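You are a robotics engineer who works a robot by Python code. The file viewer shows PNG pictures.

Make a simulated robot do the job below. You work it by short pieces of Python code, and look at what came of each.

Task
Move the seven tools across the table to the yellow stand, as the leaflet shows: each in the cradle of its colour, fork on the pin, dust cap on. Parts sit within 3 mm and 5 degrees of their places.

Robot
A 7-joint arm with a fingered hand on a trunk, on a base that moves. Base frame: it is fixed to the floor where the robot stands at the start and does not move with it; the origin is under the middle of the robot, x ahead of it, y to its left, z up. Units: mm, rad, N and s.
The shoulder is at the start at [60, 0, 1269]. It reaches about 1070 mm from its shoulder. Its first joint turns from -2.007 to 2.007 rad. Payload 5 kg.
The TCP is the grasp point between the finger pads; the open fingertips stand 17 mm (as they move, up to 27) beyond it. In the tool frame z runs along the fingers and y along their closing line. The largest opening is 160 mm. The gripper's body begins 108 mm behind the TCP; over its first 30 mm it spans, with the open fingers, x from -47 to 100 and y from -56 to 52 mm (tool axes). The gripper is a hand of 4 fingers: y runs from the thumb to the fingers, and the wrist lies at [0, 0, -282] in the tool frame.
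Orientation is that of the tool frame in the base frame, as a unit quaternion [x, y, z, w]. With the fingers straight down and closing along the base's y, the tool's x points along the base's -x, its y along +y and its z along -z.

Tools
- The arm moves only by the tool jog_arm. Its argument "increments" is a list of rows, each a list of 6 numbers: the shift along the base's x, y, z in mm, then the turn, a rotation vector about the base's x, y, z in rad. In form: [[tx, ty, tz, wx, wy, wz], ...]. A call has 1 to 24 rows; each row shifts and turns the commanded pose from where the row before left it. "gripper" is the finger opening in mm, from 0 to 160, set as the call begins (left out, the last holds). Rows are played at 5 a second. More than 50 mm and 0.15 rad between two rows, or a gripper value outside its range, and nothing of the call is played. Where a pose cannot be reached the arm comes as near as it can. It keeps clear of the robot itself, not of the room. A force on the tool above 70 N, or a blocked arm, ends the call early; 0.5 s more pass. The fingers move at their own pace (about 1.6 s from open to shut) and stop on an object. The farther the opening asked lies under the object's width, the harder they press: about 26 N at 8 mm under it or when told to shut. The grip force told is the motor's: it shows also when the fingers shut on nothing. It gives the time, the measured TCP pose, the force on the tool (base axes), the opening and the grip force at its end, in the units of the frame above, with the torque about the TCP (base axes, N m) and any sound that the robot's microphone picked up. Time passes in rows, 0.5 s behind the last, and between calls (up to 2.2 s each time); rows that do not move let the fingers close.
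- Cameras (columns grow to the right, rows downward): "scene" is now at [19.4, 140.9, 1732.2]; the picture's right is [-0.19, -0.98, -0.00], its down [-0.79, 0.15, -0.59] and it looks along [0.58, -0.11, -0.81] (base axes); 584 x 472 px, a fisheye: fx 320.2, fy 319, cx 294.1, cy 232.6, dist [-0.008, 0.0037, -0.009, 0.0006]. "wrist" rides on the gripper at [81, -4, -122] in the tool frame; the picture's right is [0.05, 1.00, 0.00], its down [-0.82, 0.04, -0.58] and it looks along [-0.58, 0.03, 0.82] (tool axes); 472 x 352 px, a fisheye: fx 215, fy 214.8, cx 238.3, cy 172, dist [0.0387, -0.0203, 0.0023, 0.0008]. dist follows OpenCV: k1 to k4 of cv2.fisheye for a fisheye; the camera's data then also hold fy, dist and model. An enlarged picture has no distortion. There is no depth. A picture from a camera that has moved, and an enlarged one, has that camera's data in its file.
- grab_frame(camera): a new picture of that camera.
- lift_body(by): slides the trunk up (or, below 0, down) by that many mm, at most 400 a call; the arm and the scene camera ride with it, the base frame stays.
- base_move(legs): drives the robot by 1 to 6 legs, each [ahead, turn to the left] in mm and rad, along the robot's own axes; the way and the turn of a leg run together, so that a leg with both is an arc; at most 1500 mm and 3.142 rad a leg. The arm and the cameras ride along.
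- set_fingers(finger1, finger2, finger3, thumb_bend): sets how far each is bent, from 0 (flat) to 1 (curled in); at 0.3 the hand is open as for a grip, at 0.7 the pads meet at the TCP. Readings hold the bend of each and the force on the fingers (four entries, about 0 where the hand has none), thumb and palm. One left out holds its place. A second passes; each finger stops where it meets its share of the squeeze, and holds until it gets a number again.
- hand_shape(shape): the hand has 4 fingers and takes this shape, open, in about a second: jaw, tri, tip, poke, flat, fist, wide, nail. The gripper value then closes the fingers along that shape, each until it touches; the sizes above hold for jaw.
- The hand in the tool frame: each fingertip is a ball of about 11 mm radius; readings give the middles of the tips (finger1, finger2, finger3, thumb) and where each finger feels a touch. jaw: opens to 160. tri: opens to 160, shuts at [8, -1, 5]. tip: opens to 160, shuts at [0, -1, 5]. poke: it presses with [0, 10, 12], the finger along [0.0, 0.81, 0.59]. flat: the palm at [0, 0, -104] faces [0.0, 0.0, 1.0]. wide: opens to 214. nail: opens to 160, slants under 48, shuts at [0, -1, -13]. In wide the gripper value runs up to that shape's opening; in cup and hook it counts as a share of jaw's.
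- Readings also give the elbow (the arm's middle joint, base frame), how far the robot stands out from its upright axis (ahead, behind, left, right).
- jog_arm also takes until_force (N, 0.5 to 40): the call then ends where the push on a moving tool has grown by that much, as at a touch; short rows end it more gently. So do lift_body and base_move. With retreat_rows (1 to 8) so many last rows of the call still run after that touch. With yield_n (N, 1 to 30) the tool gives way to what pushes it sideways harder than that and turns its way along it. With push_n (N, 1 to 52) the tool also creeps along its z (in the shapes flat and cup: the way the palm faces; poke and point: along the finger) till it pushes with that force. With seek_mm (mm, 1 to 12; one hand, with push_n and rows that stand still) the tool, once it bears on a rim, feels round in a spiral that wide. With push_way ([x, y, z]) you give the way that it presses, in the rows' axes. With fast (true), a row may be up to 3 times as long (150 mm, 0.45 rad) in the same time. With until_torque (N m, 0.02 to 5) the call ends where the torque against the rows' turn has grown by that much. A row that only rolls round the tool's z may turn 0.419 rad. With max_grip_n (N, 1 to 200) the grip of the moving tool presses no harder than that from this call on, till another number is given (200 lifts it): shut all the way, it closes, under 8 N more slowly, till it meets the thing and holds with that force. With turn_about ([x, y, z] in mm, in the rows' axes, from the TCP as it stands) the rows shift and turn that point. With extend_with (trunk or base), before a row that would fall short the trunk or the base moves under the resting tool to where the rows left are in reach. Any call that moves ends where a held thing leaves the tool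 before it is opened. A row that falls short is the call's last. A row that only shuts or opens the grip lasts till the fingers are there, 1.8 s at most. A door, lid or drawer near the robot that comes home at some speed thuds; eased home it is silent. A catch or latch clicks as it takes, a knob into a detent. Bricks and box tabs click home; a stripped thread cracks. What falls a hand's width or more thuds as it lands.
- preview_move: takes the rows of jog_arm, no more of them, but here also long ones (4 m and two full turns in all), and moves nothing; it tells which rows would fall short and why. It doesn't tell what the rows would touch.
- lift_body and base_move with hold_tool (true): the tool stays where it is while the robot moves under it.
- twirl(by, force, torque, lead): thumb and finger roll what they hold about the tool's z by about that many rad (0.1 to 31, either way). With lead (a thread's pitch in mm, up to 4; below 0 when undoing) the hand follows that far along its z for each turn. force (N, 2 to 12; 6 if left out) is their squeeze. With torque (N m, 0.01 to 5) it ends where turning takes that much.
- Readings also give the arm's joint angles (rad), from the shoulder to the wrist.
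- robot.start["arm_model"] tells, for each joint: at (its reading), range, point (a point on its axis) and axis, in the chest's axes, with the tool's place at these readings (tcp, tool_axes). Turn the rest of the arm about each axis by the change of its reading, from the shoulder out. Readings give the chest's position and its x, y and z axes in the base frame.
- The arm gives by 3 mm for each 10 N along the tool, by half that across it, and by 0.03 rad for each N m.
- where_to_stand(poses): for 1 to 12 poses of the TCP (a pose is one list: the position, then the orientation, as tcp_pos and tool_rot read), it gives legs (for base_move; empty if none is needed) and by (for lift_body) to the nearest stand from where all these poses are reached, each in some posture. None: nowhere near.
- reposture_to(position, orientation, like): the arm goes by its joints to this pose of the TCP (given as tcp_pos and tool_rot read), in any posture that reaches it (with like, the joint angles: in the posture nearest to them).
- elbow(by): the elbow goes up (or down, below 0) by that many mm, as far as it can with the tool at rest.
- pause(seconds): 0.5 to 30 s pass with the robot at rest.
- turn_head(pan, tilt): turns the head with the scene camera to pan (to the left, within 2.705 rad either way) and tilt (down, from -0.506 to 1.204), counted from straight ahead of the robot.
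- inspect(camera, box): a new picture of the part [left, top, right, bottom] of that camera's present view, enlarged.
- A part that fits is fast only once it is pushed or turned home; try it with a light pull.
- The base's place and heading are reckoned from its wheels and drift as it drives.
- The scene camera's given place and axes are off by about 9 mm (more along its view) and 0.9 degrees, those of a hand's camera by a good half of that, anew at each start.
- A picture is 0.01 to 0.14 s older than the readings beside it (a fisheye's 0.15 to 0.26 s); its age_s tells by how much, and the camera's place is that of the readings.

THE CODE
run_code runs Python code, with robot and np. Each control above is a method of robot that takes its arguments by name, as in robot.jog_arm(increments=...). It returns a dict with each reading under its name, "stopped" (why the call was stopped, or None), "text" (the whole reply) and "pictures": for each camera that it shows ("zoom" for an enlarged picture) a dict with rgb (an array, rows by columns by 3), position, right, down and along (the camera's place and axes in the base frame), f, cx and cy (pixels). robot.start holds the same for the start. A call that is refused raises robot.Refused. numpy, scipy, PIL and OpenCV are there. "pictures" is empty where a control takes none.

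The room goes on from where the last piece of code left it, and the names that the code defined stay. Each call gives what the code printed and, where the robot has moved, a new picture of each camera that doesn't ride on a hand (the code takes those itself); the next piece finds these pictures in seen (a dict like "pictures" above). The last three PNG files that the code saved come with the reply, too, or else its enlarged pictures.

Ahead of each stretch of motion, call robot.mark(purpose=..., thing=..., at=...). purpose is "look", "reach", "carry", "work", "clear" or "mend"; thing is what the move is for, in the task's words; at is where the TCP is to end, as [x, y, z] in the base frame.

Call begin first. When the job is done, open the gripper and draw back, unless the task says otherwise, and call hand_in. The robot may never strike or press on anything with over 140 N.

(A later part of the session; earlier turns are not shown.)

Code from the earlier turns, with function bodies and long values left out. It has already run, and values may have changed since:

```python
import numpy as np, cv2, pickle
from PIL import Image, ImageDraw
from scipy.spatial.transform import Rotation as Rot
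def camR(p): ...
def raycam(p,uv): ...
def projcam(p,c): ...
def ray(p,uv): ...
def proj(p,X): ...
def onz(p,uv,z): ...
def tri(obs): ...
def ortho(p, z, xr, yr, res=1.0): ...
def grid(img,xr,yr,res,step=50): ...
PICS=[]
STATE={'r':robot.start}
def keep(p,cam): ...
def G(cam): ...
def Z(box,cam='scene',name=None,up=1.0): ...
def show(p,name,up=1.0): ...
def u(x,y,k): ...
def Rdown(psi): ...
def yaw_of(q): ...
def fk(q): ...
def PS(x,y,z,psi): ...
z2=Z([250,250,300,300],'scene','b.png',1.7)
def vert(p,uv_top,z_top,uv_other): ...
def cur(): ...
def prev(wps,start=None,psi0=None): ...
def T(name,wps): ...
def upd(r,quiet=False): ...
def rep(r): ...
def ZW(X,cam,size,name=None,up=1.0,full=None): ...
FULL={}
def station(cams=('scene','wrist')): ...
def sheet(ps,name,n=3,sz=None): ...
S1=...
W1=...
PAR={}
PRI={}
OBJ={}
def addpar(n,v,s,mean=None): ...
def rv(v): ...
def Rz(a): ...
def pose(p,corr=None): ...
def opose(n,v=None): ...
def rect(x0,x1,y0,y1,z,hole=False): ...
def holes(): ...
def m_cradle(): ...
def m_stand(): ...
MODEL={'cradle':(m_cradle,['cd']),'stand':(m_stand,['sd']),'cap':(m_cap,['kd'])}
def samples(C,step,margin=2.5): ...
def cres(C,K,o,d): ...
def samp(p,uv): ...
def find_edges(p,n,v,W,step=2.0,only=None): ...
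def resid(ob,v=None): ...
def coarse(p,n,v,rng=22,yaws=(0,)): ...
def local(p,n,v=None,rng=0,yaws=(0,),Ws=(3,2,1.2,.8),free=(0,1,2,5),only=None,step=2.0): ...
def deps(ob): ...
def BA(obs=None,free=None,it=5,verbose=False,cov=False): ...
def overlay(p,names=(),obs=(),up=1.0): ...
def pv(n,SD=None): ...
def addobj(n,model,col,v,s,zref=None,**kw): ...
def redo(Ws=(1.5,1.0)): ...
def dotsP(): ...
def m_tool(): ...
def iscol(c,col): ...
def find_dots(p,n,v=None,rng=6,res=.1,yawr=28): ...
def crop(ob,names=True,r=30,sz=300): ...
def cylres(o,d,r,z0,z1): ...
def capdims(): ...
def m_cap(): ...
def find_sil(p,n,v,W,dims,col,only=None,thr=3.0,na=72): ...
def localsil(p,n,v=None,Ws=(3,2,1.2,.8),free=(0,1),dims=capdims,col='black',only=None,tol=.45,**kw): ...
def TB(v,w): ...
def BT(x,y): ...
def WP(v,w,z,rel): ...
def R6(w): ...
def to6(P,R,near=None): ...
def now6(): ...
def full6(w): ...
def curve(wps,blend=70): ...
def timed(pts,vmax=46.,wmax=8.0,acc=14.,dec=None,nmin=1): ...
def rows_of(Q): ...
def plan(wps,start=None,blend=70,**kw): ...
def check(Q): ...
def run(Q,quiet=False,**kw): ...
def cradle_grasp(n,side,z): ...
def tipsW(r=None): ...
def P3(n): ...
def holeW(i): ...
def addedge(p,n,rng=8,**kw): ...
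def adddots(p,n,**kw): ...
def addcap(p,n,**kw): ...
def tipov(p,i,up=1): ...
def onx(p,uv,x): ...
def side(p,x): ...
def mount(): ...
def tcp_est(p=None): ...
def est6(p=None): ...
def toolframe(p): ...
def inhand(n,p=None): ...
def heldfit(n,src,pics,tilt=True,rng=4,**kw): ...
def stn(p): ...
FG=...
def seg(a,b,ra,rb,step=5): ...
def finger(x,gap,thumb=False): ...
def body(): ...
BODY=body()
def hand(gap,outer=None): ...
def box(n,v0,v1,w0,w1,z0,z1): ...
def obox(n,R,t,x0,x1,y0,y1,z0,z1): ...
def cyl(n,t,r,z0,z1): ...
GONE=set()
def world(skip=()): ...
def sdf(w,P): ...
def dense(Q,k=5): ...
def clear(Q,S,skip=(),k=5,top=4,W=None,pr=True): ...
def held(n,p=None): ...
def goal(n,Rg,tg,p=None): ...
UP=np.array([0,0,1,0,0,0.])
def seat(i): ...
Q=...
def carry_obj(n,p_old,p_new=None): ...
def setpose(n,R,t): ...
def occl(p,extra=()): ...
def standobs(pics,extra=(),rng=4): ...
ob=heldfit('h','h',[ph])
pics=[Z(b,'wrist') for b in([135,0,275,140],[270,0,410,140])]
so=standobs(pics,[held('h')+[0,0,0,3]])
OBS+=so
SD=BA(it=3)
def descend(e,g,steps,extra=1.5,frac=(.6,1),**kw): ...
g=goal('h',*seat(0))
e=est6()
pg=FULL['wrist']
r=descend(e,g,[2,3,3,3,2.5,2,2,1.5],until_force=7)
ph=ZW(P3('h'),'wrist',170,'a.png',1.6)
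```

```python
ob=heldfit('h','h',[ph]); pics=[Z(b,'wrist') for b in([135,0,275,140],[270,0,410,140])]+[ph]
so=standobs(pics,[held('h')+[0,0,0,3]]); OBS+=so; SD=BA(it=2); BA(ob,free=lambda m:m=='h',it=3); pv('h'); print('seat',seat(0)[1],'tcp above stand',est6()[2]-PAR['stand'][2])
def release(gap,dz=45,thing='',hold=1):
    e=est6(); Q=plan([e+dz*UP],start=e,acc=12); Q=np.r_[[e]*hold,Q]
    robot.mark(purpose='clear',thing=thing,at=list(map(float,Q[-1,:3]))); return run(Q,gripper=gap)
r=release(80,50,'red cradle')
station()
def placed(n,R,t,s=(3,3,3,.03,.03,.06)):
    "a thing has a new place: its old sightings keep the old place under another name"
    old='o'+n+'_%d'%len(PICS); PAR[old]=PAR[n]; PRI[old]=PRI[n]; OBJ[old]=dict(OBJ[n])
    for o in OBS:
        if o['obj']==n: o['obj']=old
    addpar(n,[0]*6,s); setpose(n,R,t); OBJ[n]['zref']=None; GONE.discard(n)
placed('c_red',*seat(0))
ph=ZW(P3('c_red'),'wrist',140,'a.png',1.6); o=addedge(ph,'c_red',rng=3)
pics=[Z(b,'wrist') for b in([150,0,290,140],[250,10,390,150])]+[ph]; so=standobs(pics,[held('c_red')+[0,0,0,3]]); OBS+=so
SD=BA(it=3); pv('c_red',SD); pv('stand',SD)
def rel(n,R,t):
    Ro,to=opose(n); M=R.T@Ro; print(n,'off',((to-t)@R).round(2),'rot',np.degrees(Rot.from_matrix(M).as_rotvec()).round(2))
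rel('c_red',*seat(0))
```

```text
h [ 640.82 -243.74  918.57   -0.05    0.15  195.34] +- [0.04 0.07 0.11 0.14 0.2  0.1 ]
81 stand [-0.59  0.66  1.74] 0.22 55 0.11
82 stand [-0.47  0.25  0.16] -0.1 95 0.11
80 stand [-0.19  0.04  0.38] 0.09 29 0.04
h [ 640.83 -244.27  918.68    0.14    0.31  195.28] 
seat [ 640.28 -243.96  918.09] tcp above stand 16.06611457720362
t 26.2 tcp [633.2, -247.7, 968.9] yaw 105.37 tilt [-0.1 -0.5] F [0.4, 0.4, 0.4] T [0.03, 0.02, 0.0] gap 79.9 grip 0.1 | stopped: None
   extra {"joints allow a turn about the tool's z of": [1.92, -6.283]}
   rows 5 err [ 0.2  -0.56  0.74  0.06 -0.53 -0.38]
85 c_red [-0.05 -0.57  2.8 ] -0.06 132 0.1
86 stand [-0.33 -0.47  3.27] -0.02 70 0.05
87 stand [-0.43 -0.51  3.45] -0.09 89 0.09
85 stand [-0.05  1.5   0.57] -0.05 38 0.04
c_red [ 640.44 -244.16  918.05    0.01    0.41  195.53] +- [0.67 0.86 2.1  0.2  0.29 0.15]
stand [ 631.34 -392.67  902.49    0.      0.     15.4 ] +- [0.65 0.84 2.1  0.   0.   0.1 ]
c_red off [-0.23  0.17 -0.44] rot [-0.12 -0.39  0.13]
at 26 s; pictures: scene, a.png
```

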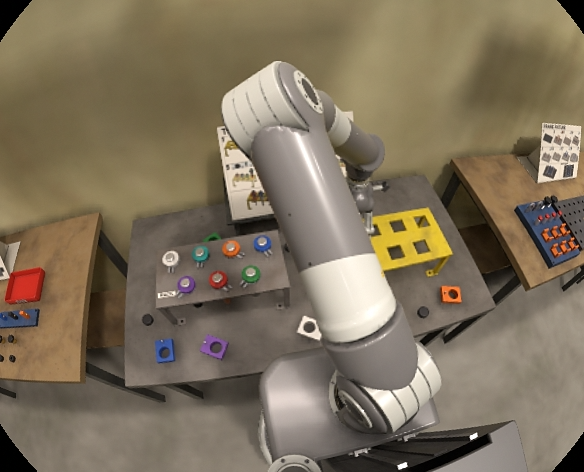

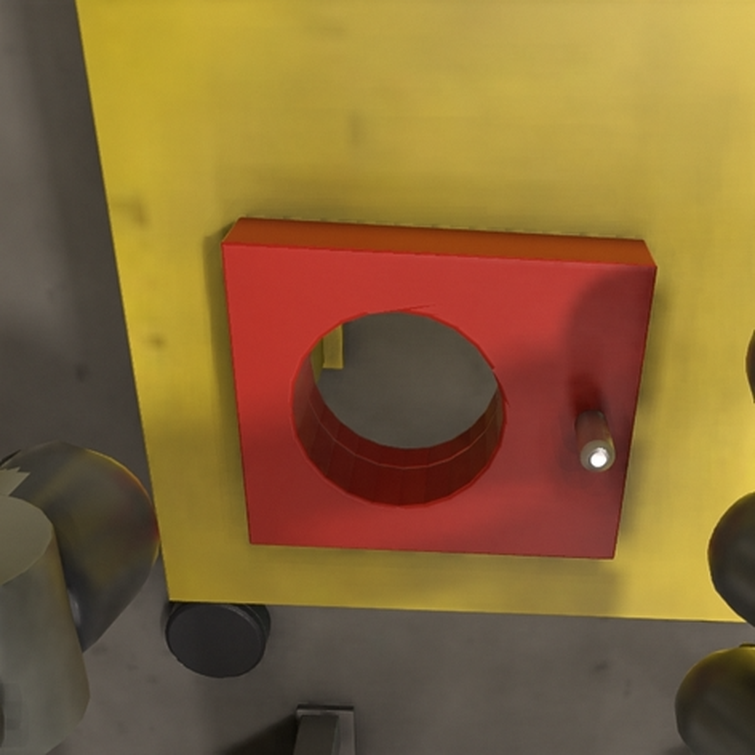

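```python
pold=FULL['wrist']; print(pold['position'],pold['age_s'],ph['position'],ph['age_s'])
r=robot.grab_frame(camera='wrist'); print(r['pictures']['wrist']['position'],r['pictures']['wrist']['age_s'],r['text'],r['taken'])
p2=ZW(P3('c_red'),'wrist',140); o=local(p2,'c_red'); print(o['v']-PAR['c_red'])
m,Rm=mount(); print(m)
for t,p in {p['t']:p for p in PICS if p['cam']=='wrist'}.items():
    R=Rot.from_quat(p['q']).as_matrix(); print(t,'tcp-based minus camera',(p['tcp']+R@[81,-4,-122]-p['position']).round(1),'BA',PAR[stn(p)][:3].round(1), np.degrees(Rot.from_matrix(R@Rm@camR(p).T).as_rotvec()).round(2),np.degrees(PAR[stn(p)][3:]).round(2))
```

```text
[ 656.6 -322.3 1090.7] 0.216 [ 656.6 -322.3 1090.7] 0.216
[ 656.6 -322.3 1090.7] 0.216 taken 
[-0.02  0.01 -0.03  0.    0.    0.  ]
[  80.5    -3.77 -121.5 ]
0.0 tcp-based minus camera [-0.8  0.6  0.9] BA [ 0.4  0.1 -0.7] [0.02 0.04 0.04] [-0.01  0.04 -0.  ]
9.3 tcp-based minus camera [-2.4 -0.   0.6] BA [-0.2 -0.1 -1.1] [-0.12  0.08 -0.21] [-0.01  0.01  0.02]
13.9 tcp-based minus camera [ 1.  -0.1  1. ] BA [0.6 0.3 0.8] [ 0.05 -0.05  0.03] [-0.15 -0.09 -0.05]
16.1 tcp-based minus camera [ 0.7 -0.5  0.4] BA [-0.7  0.2  1.3] [-0.06  0.17 -0.03] [-0.07 -0.01  0.  ]
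17.6 tcp-based minus camera [ 0.5 -0.6  0.4] BA [0. 0. 0.] [-0.01  0.13 -0.02] [0. 0. 0.]
21.8 tcp-based minus camera [-0.1 -1.6  1.5] BA [-0.6 -0.1  2.5] [ 0.03 -0.15  0.09] [0.04 0.03 0.09]
24.0 tcp-based minus camera [ 0.3 -0.5  0.8] BA [ 0.5 -0.9  0.2] [ 0.01 -0.14 -0.02] [ 0.19  0.16 -0.11]
26.2 tcp-based minus camera [ 2.1 -1.4  0.8] BA [ 0.2  0.2 -2.8] [0.1  0.15 0.11] [ 0.06 -0.02  0.06]
at 26 s; pictures: 165_zoom.png
```

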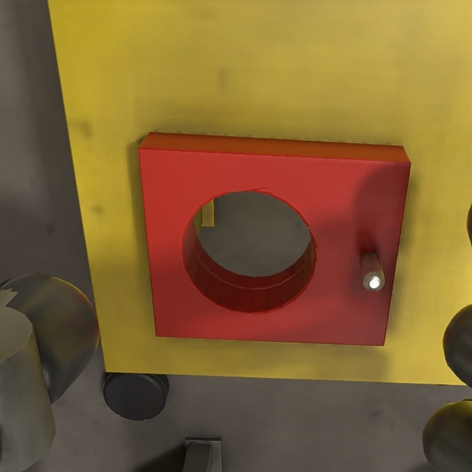

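```python
for t,s in((13.9,1.5),(16.1,1.5),(21.8,3),(26.2,4),(24.0,1.5)): PRI['st_wrist_%.1f'%t][1][2]=s
SD=BA(it=3)
for n in('wrist','scene','zc','zt','stand','t_red','cd','sd'): pv(n,SD)
def settle(Q,n=2): return np.r_[Q,[Q[-1]]*n]
def tool_grasp(R,t,phi):
    "phi: hand yaw less fork direction"
    return np.array([t[0],t[1],t[2]-10.3,np.degrees(np.arctan2(R[1,0],R[0,0]))%360+phi,0,0])
def toolseat(c): R,t=opose('c_'+c); return Rz(PAR['c_'+c][5]),t+[0,0,30]
def yawscan(c,phis=(0,10,20,30,40,50)):
    for phi in phis:
        g=tool_grasp(*opose('t_'+c),phi); g2=tool_grasp(*toolseat(c),phi)
        a_=clear(np.array([g+60*UP,g]),hand(66),skip=['t_'+c,'rack'],top=1,pr=False); b_=clear(np.array([g2+60*UP,g2]),hand(62),skip=['t_'+c,'c_'+c,'stand'],top=1,pr=False)
        print(phi,round(g[3]-15.1),a_,b_)
yawscan('red')
```

```text
wrist [ 5.96  1.28  0.32 -0.59  0.77  0.14] +- [0.54 1.35 1.8  0.03 0.07 0.08]
scene [ 1.07  5.37 14.85 -0.45 -0.16 -0.02] +- [0.73 1.41 2.   0.05 0.08 0.09]
zc [787.91] +- [2.12]
zt [948.45] +- [2.1]
stand [ 630.96 -392.63  902.76    0.      0.     15.4 ] +- [0.67 0.84 2.1  0.   0.   0.1 ]
t_red [441.4  114.52 948.45   0.     0.   237.53] +- [0.9  0.88 0.   0.   0.   0.11]
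cd [28.81 42.81 28.79 18.91] +- [0.05 0.06 0.04 0.03]
sd [ 99.78 194.6   24.44  93.86  47.93 -47.91  -0.02  -0.07] +- [0.14 0.27 0.03 0.13 0.07 0.07 0.02 0.03]
0 222 [('t_green', (1.3, np.float64(1.0), [-30, 51, -5]))] [('stand leg', (42.4, np.float64(1.0), [0, -44, 4]))]
10 232 [('t_green', (7.2, np.float64(1.0), [-30, 48, -2]))] [('stand leg', (47.5, np.float64(1.0), [0, -44, 4]))]
20 242 [('t_green', (15.0, np.float64(1.0), [-30, 44, 6]))] [('shelf', (51.7, np.float64(1.0), [30, 42, 6]))]
30 252 [('t_teal', (13.6, np.float64(1.0), [35, 58, -17]))] [('shelf', (47.4, np.float64(1.0), [30, 44, 2]))]
40 262 [('t_teal', (10.4, np.float64(1.0), [30, 53, -9]))] [('shelf', (44.2, np.float64(1.0), [30, 46, -2]))]
50 272 [('t_teal', (6.8, np.float64(1.0), [30, 44, 6]))] [('shelf', (42.5, np.float64(1.0), [30, 46, -2]))]
at 26 s; pictures: none, as the robot has not moved
```

```python
PRI['sd'][0][3:6]=[94,48,-48]; PRI['sd'][1][3:6]=.05; PRI['stand'][0][2]=901.7; PRI['stand'][1][2]=.7
SD=BA(it=3)
for n in('wrist','zc','zt','stand','t_red'): pv(n,SD)
def near(g,ref): g=g.copy(); g[3]=ref+(g[3]-ref+180)%360-180; return g
def start6():
    "best guess of the resting pose"
    a=now6(); p=FULL['wrist']
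    if p['t']!=STATE['r']['t']: return a
    m,Rm=mount(); R=camR(p)@Rm.T; b=to6(np.array(p['position'])-R@m,Rot.from_matrix(R)); return .3*a+.7*b
g=tool_grasp(*opose('t_red'),22); e=start6(); print(g,e)
def mix(a,b,f,z,fy=None): q=a+(b-a)*f; q[2]=z; q[3]=a[3]+(b[3]-a[3])*(f if fy is None else fy); q[4:]=0; return q
Q=settle(plan([mix(e,g,.25,1005),mix(e,g,.97,1000,.99),g+30*UP,g],start=e,blend=[50,45,10],wmax=8.4,acc=16,dec=9),1)
clear(Q,hand(70),skip=['t_red']); print(len(Q)-1,check(Q)); print(np.c_[[BT(*q[:2]) for q in Q],Q[:,2:4]].round().tolist())
```

```text
wrist [ 5.63  0.96  0.82 -0.58  0.77  0.14] +- [0.45 0.76 0.79 0.03 0.07 0.08]
zc [786.78] +- [0.67]
zt [947.56] +- [0.67]
stand [ 631.43 -392.71  901.8     0.      0.     15.4 ] +- [0.5  0.84 0.66 0.   0.   0.1 ]
t_red [441.58 115.16 947.56   0.     0.   237.53] +- [0.89 0.65 0.   0.   0.   0.11]
[441.58 115.16 937.26 259.53   0.     0.  ] [ 632.29 -247.14  968.54  105.29   -0.57   -0.01]
  clear: [('rack', (2.7, np.float64(23.0), [30, 46, 6])), ('t_orange', (15.0, np.float64(23.0), [0, 57, -13])), ('t_green', (16.8, np.float64(22.0), [-30, 46, 6])), ('t_teal', (18.1, np.float64(23.0), [35, 60, -17]))]
24 every row is in reach
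[[546.0, -403.0, 969.0, 105.0], [545.0, -398.0, 970.0, 107.0], [542.0, -386.0, 975.0, 112.0], [538.0, -366.0, 982.0, 120.0], [533.0, -345.0, 990.0, 128.0], [528.0, -323.0, 996.0, 136.0], [523.0, -301.0, 1001.0, 145.0], [518.0, -280.0, 1003.0, 153.0], [514.0, -259.0, 1004.0, 162.0], [509.0, -238.0, 1004.0, 170.0], [504.0, -216.0, 1003.0, 178.0], [499.0, -195.0, 1003.0, 187.0], [495.0, -174.0, 1003.0, 195.0], [490.0, -153.0, 1002.0, 204.0], [485.0, -132.0, 1002.0, 212.0], [480.0, -110.0, 1002.0, 220.0], [476.0, -89.0, 1001.0, 229.0], [471.0, -68.0, 1001.0, 237.0], [466.0, -47.0, 1000.0, 246.0], [461.0, -26.0, 996.0, 253.0], [458.0, -9.0, 982.0, 259.0], [456.0, -4.0, 959.0, 260.0], [456.0, -4.0, 943.0, 260.0], [456.0, -4.0, 937.0, 260.0], [456.0, -4.0, 937.0, 260.0]]
at 26 s; pictures: scene
```

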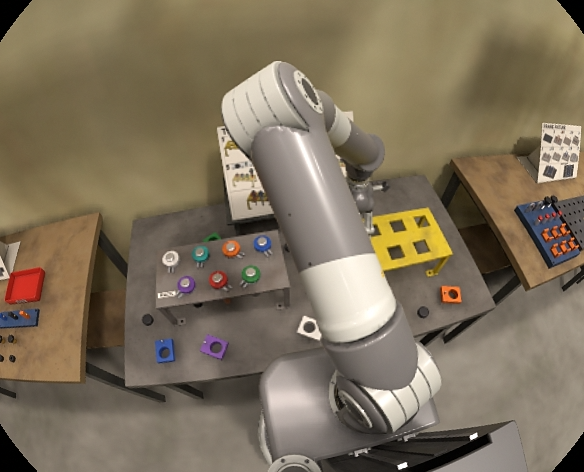

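```python
robot.mark(purpose='reach',thing='red tool',at=list(map(float,g[:3])))
r=run(Q,gripper=68); station(); show(FULL['wrist'],'a.png',2)
p=ZW(P3('t_red'),'wrist',150,'b.png',1.6); o=adddots(p,'t_red')
for c in('green','orange','teal','purple','blue'):
    uv=proj(FULL['wrist'],P3('t_'+c))[0]; print(c,uv)
```

```text
t 31.4 tcp [443.3, 115.9, 937.4] yaw -100.46 tilt [-0.07  0.09] F [-0.8, 0.5, -0.1] T [0.01, 0.0, -0.01] gap 67.6 grip 0.0 | stopped: None
   extra {"joints allow a turn about the tool's z of": [3.491, -4.538]}
   rows 24 err [1.72 0.74 0.14 0.01 0.09 0.07]
91 t_red dots [-1.64  0.77  0.  ] -0.32 6 0.02
green [268.7 248. ]
orange [369.92 177.74]
teal [355.81  47.48]
purple [148.65  30.42]
blue [366.43 242.79]
at 31 s; pictures: scene, a.png, b.png
```

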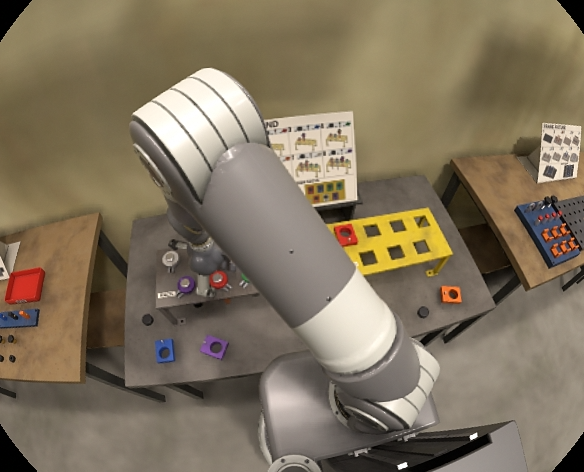

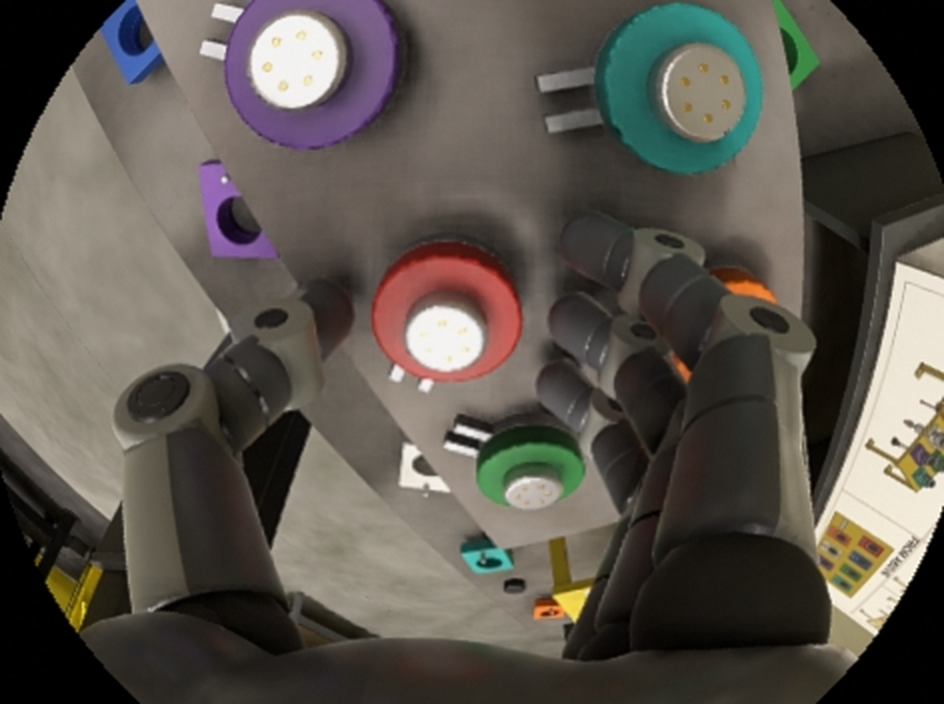

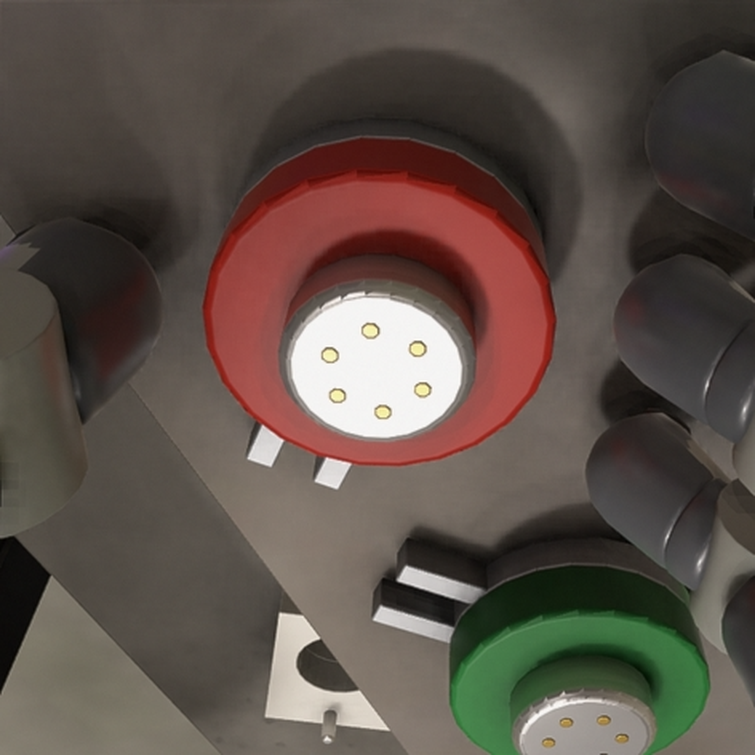

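```python
addpar('ld',[27,-21.7,-10.5],[1,1.5,1.5])
def coldims(): return tuple(PAR['ld'])
MODEL['tool']=(m_tool,['td','fd','ld'])
def addcollar(p,n,c,add=True,**kw):
    o=localsil(p,n,Ws=(2.5,1.5,1),dims=coldims,col=c,thr=8,**kw)
    if o:
        if add: OBS.append(o)
        print(p['id'],n,'collar',(o['v']-PAR[n])[:3],len(o['K']),round(o['rms'],2))
    return o
L=[]
pr=p
for c,s in(('green',90),('teal',110),('purple',110)):
    q=ZW(P3('t_'+c),'wrist',s); adddots(q,'t_'+c); L.append((q,c))
for n in('c_white','c_teal','c_orange'): addedge(ZW(P3(n),'wrist',60),n,rng=5)
SD=BA(it=2)
CO=[]
for q,c in L+[(pr,'red'),(S1[0],'teal'),(S1[0],'purple'),(S1[1],'orange'),(S1[1],'blue'),(S1[1],'green'),(z2,'red')]:
    CO.append(addcollar(q,'t_'+c,c,tol=.8))
for q,c in L+[(pr,'red')]:
    o=local(q,'t_'+c,Ws=(1.5,1,.8),free=(0,1,5),step=1.0)
    if o: print(c,'fork',len(o['K']),o['rms'],np.degrees(o['v'][5]-PAR['t_'+c][5])); CO.append(o)
SD=BA(it=3)
for n in('wrist','ld','fd','zt','t_red',stn(pr)): pv(n,SD)
print('in hand',inhand('t_red')[0])
sheet([crop(o,False,48,380) for o in CO if o],'a.png',5,380)
```

```text
92 t_green dots [-1.82  0.72  0.  ] -0.15 6 0.01
93 t_teal dots [-1.74  0.4   0.  ] -0.1 6 0.01
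94 t_purple dots [-1.53  0.53  0.  ] -0.08 6 0.02
95 c_white [-2.03  0.7   0.34] -0.09 93 0.09
96 c_teal [-2.26  1.09  0.72] -0.24 177 0.18
97 c_orange [-2.74  4.45  2.12] -0.16 157 0.33
92 t_green collar [0.5  0.74 0.  ] 18 0.38
93 t_teal collar [-0.53  0.97  0.  ] 27 0.32
94 t_purple collar [0.9 0.7 0. ] 29 0.33
91 t_red collar [1.18 0.32 0.  ] 32 0.34
20 t_teal collar [-0.38 -1.13  0.  ] 28 0.31
20 t_purple collar [ 0.22 -1.31  0.  ] 29 0.37
21 t_orange collar [-0.32 -1.23  0.  ] 28 0.32
21 t_blue collar [0.65 1.62 0.  ] 28 0.33
21 t_green collar [-1.08  0.38  0.  ] 30 0.32
9 t_red collar [-0.66  0.98  0.  ] 30 0.32
green fork 54 0.1349920334633541 -0.06579833714128593
purple fork 33 0.0856369950299409 0.13069045744704047
red fork 24 0.053000050500982776 -0.09603268433723244
wrist [ 5.94  1.32  0.98 -0.58  0.81  0.08] +- [0.36 0.55 0.68 0.03 0.05 0.06]
ld [ 25.76 -20.91  -9.93] +- [0.04 0.21 0.07]
fd [  3.84   8.86  41.88 -21.68] +- [0.01 0.01 0.04 0.07]
zt [947.47] +- [0.67]
t_red [440.79 115.42 947.47   0.     0.   237.57] +- [0.5  0.38 0.   0.   0.   0.09]
st_wrist_31.4 [0.54 0.   0.12 0.05 0.03 0.06] +- [0.65 0.67 0.41 0.03 0.04 0.03]
in hand [-1.15 -1.96 -9.54]
at 31 s; pictures: a.png
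```

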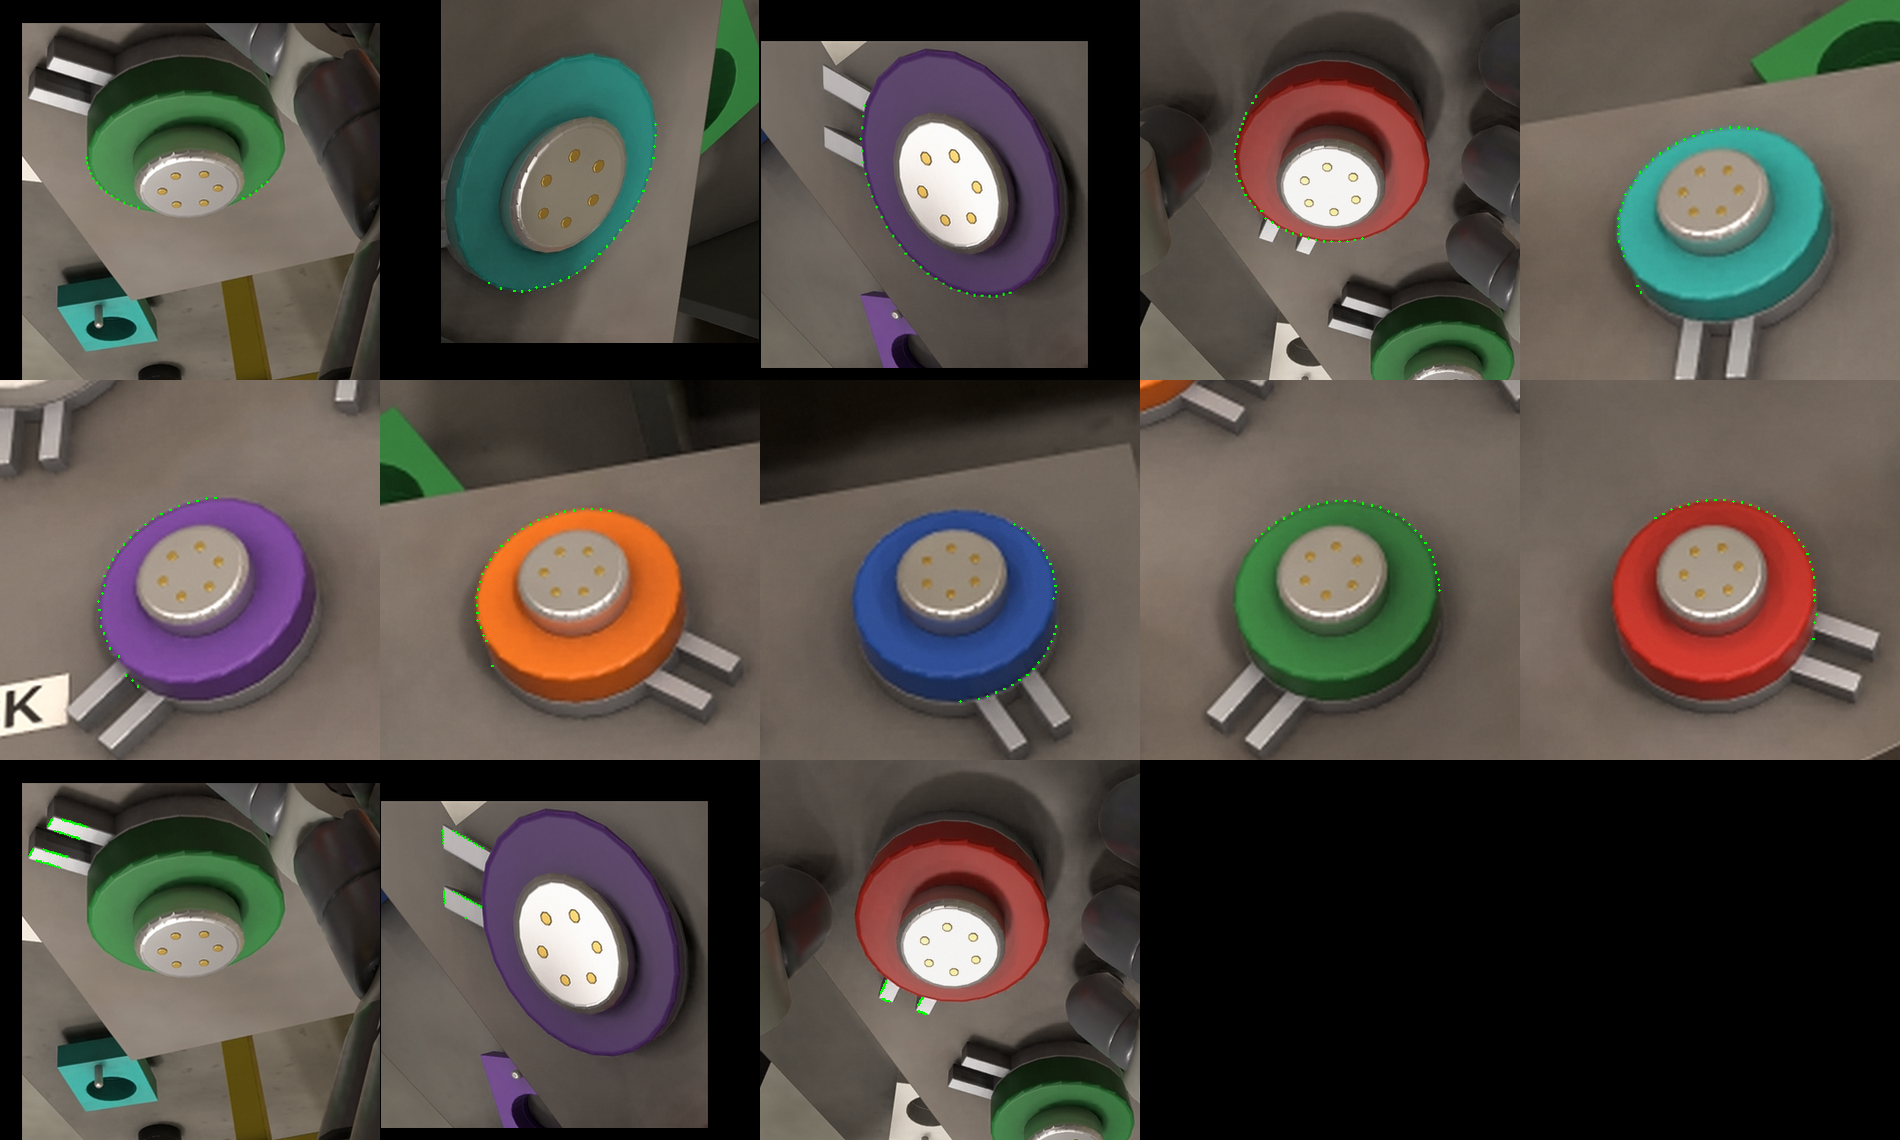

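```python
_iscol2=iscol
def iscol(c,col):
    if col.endswith('~'):
        c=np.asarray(c,np.float32); V=c.max(-1,keepdims=True)
        if col=='white~': return (V[...,0]>70)&((V[...,0]-c.min(-1))/np.maximum(V[...,0],1)<.25)
        return _iscol2(c*np.maximum(1,140/np.maximum(V,25)),col[:-1])
    return _iscol2(c,col)
def addcollar(p,n,c,add=True,**kw):
    o=localsil(p,n,Ws=kw.pop('Ws',(2,1.2,.8)),dims=coldims,col=c+'~',thr=5,**kw)
    if o:
        if add: OBS.append(o)
        print(p['id'],n,'collar',(o['v']-PAR[n])[:3],len(o['K']),round(o['rms'],2))
    return o
OBS[:]=[o for o in OBS if not any(o is c for c in CO)]
CO=[addcollar(q,'t_'+c,c) for q,c in L+[(pr,'red'),(S1[0],'teal'),(S1[0],'purple'),(S1[1],'orange'),(S1[1],'blue'),(S1[1],'green'),(z2,'red')]]
SD=BA(it=2); pv('ld',SD)
e=est6(); g=tool_grasp(*opose('t_red'),22); g=near(g,e[3]); print(g-e)
g[3:]=e[3:]; g[2]=e[2]
robot.mark(purpose='reach',thing='red tool',at=list(map(float,g[:3])))
r=run(settle(np.array([e,g]),3),gripper=0); print(r['fingertips'],r['finger forces'])
station(); p=ZW(P3('t_red'),'wrist',170,'b.png',1.6)
```

```text
92 t_green collar [-0.01  0.16  0.  ] 53 0.14
93 t_teal collar [ 0.03 -0.05  0.  ] 60 0.17
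94 t_purple collar [0.02 0.   0.  ] 56 0.17
91 t_red collar [0.05 0.05 0.  ] 75 0.12
20 t_teal collar [-0.13  0.13  0.  ] 69 0.18
20 t_purple collar [0.1  0.15 0.  ] 59 0.14
21 t_orange collar [-0.02 -0.1   0.  ] 70 0.12
21 t_blue collar [ 0.06 -0.04  0.  ] 72 0.14
21 t_green collar [ 0.02 -0.05  0.  ] 63 0.14
9 t_red collar [ 0.04 -0.05  0.  ] 72 0.12
ld [ 25.72 -21.03  -9.84] +- [0.04 0.09 0.07]
[-2.1  -0.78 -0.76  0.05 -0.02 -0.18]
t 32.7 tcp [440.9, 114.2, 937.8] yaw -100.46 tilt [-0.07  0.09] F [1.1, -0.4, 0.8] T [0.0, 0.01, -0.02] gap 46.0 grip 0.0 | stopped: None
   extra {'mean force': [0.28, -0.31, 0.01], 'touch': [None, [0.4, 26.9, 6.8], None, [0.0, -25.0, 4.1]], "joints allow a turn about the tool's z of": [3.491, -4.538]}
   rows 4 err [ 0.09 -1.23 -0.13  0.02  0.06 -0.11]
[[29.1, 28.6, 6.1], [-0.4, 35.5, 6.6], [-29.7, 30.1, 6.0], [0.3, -36.8, 3.7]] [0.0, 0.8, 0.0, 0.0, 0.5, 0.0]
at 33 s; pictures: scene, b.png
```

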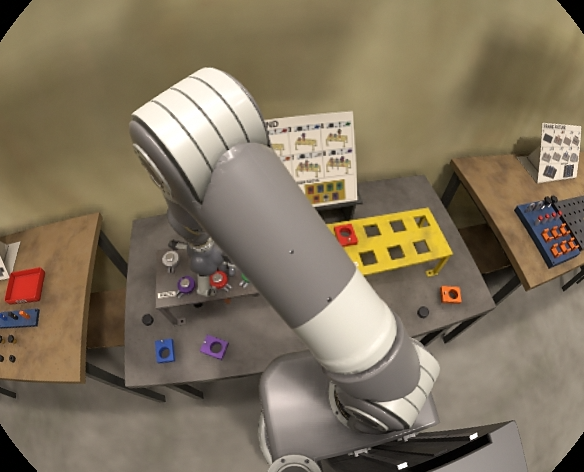

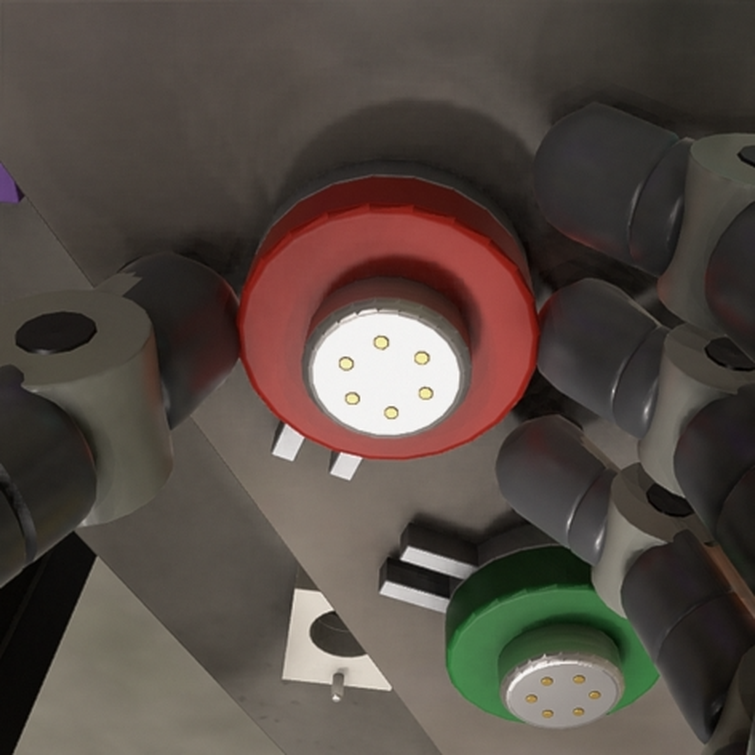

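```python
r=upd(robot.jog_arm(increments=[[0]*6]*2)); print(r['fingertips'],r['finger forces'])
station(); p=ZW(P3('t_red'),'wrist',170,'b.png',1.6)
```

```text
t 33.6 tcp [442.0, 115.7, 938.6] yaw -100.46 tilt [-0.07  0.09] F [1.6, 0.6, 0.6] T [0.01, -0.03, -0.01] gap 37.9 grip 9.1 | stopped: None
   extra {'mean force': [0.62, -0.26, 0.31], 'touch': [[22.1, 11.5, 6.9], None, [-22.6, 13.6, 7.1], [0.6, -25.6, 4.5]], "joints allow a turn about the tool's z of": [3.491, -4.538]}
[[30.3, 17.3, 6.9], [-0.4, 35.5, 6.6], [-30.2, 17.7, 6.8], [0.3, -37.2, 4.0]] [0.9, 0.2, 1.2, 0.0, 0.4, 0.0]
at 34 s; pictures: scene, b.png
```

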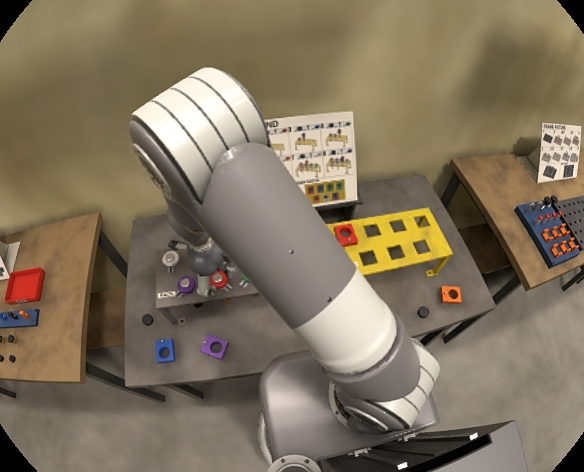

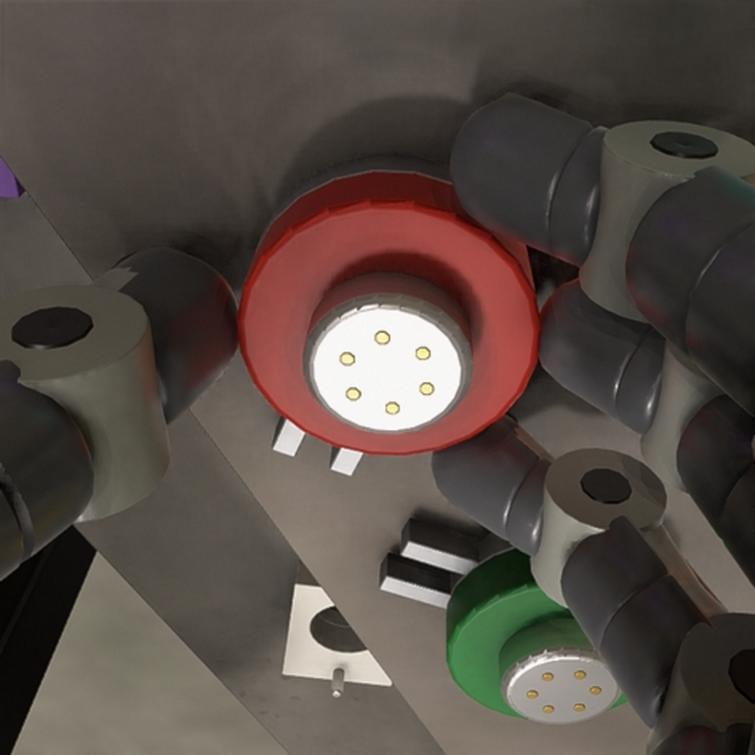

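```python
r=upd(robot.jog_arm(increments=[[0]*6]*2)); print(r['fingertips'],r['finger forces'])
station(); p=ZW(P3('t_red'),'wrist',170)
def toolfit(n,src,p,c,extra=(),tiltsd=.03):
    R,t=opose(src); v=PAR[src].copy(); v[:3]=t
    addpar(n,v,[10,10,3,tiltsd,tiltsd,.1]); OBJ[n]=dict(OBJ[src]); OBJ[n]['zref']=None
    d=find_dots(p,n,rng=5,yawr=14); obs=[d]; PAR[n][:]=d['v']
    for Ws in((2,1.2),(1,.8)):
        mk=occl(p)(n)
        o1=localsil(p,n,Ws=Ws,dims=coldims,col=c+'~',thr=5,only=mk); o2=local(p,n,Ws=Ws,free=(0,1,5),step=1.0,only=mk)
        obs=[o for o in(d,o1,o2) if o]+list(extra); SD=BA(obs,free=lambda m:m==n,it=3)
    pv(n,SD); print('   n',[len(o['K']) for o in obs],'rms',[round(float(np.sqrt(np.mean(resid(o)**2))),2) for o in obs]); return obs
ob=toolfit('h','t_red',p,'red'); pv('t_red'); t,R=inhand('h'); print(t,R[:,2])
im=overlay(p,['h'],ob,1.6); im.save('a.png')
f=FULL['wrist']; A=side(f,12); B=side(f,42); Image.fromarray(np.concatenate([A[:,:500],B[:,500:]],1)).save('b.png')
```

```text
t 34.7 tcp [442.0, 113.5, 936.6] yaw -100.46 tilt [-0.07  0.09] F [-0.1, 0.9, 0.1] T [0.05, -0.06, 0.01] gap 36.8 grip 26.4 | stopped: None
   extra {'mean force': [-0.31, 0.13, 0.09], 'touch': [[24.4, 11.1, 4.9], [0.5, 27.0, 6.2], [-24.2, 12.2, 4.5], [-1.2, -25.0, 2.8]], "joints allow a turn about the tool's z of": [3.491, -4.538]}
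[[29.9, 15.0, 4.7], [-0.2, 34.8, 6.6], [-30.2, 15.6, 6.5], [-0.6, -34.7, 2.9]] [8.1, 8.4, 8.1, 0.1, 21.9, 0.0]
h [440.04 114.42 947.52  -0.07  -0.12 237.93] +- [0.05 0.15 0.22 0.11 0.15 0.1 ]
   n [6, 33, 25] rms [0.03, 0.17, 0.01]
t_red [440.81 115.43 947.47   0.     0.   237.57] 
[ -0.37  -0.12 -10.07] [ 0. -0. -1.]
at 35 s; pictures: scene, a.png, b.png
```

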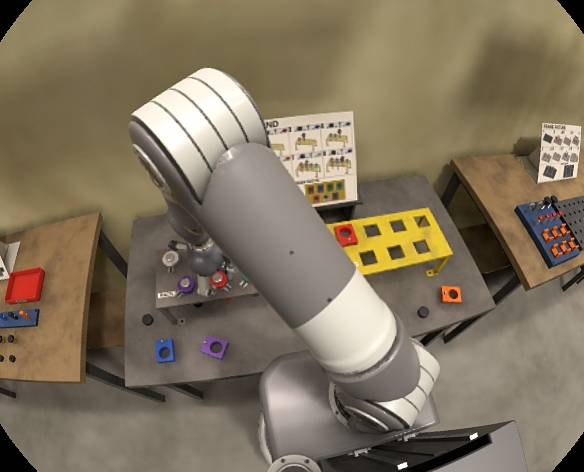

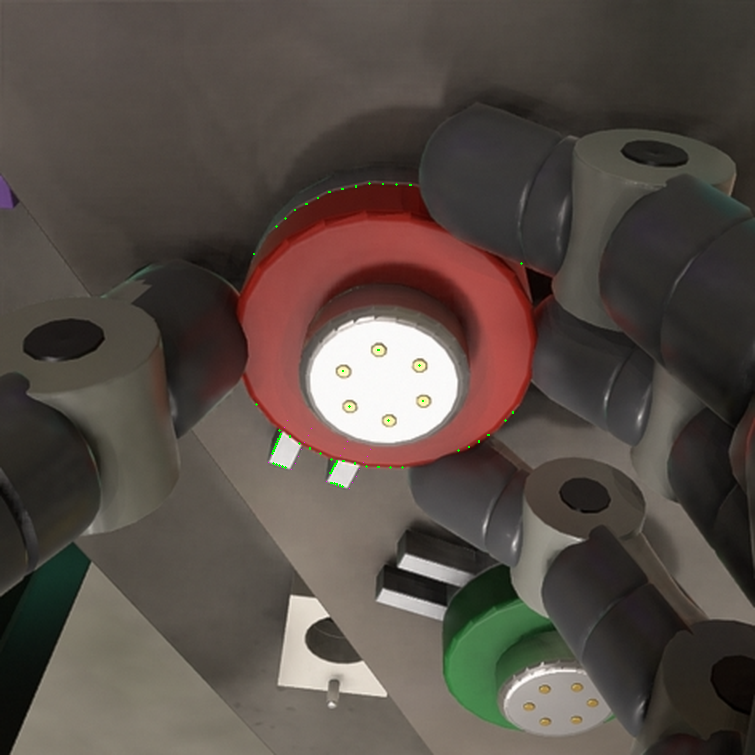

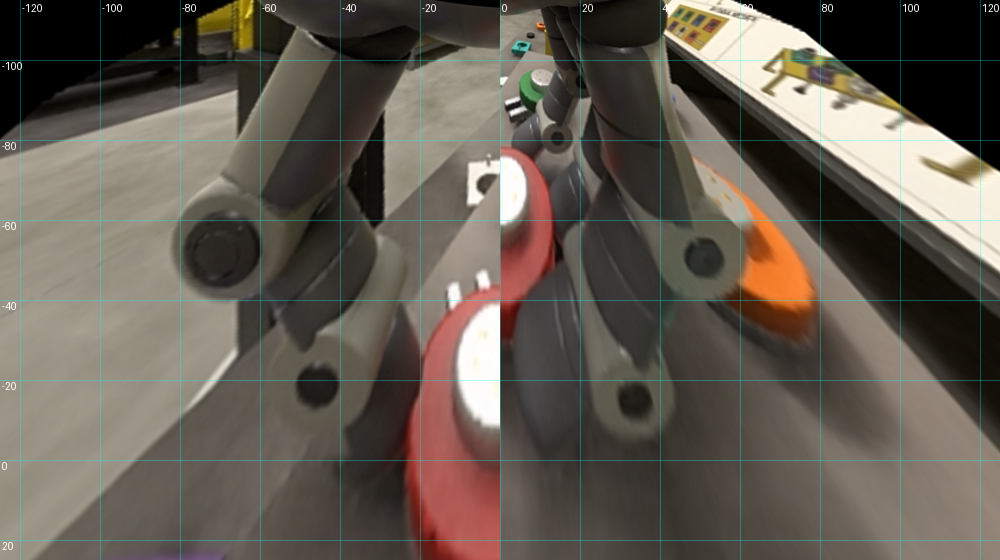

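```python
FG['fPIP'][0]=(48.5,-50); FG['fPIP'][1]=(57,-54); FG['fDIP'][0]=(30,-14); FG['fDIP'][1]=(43.5,-15.5)
def ruler(p,n,name=None,up=2,zs=range(-200,-20,10),r=0):
    im=Image.fromarray(p['rgb']); im=im.resize((int(im.width*up),int(im.height*up)),Image.LANCZOS); d=ImageDraw.Draw(im)
    for m in n:
        R,t=opose(m)
        for z in zs:
            x,y=(proj(p,t+R@[0,0,z])[0]+.5)*up-.5; d.ellipse((x-1.5,y-1.5,x+1.5,y+1.5),fill=(0,255,255))
            if z%20==0: d.text((x+4,y-5),str(-z),fill=(255,255,0))
    if name: im.save(name)
    return im
ruler(W1[4],['t_red','t_purple'],'a.png',2.2,range(-190,-90,10))
pw=[p for p in PICS if p['cam']=='wrist' and p['t']==21.8 and p.get('model')][0]
ruler(pw,['t_blue','t_green'],None,5,range(-190,-50,10)).crop((900,950,1600,1500)).save('b.png')
pw=[p for p in PICS if p['cam']=='wrist' and p['t']==16.1 and p.get('model')][0]
ruler(pw,['t_red','t_green','t_purple','t_white','t_teal','t_orange'],None,4,range(-190,-90,10)).crop((0,400,900,1408)).save('c.png')
```

```text
at 35 s; pictures: a.png, b.png, c.png
```

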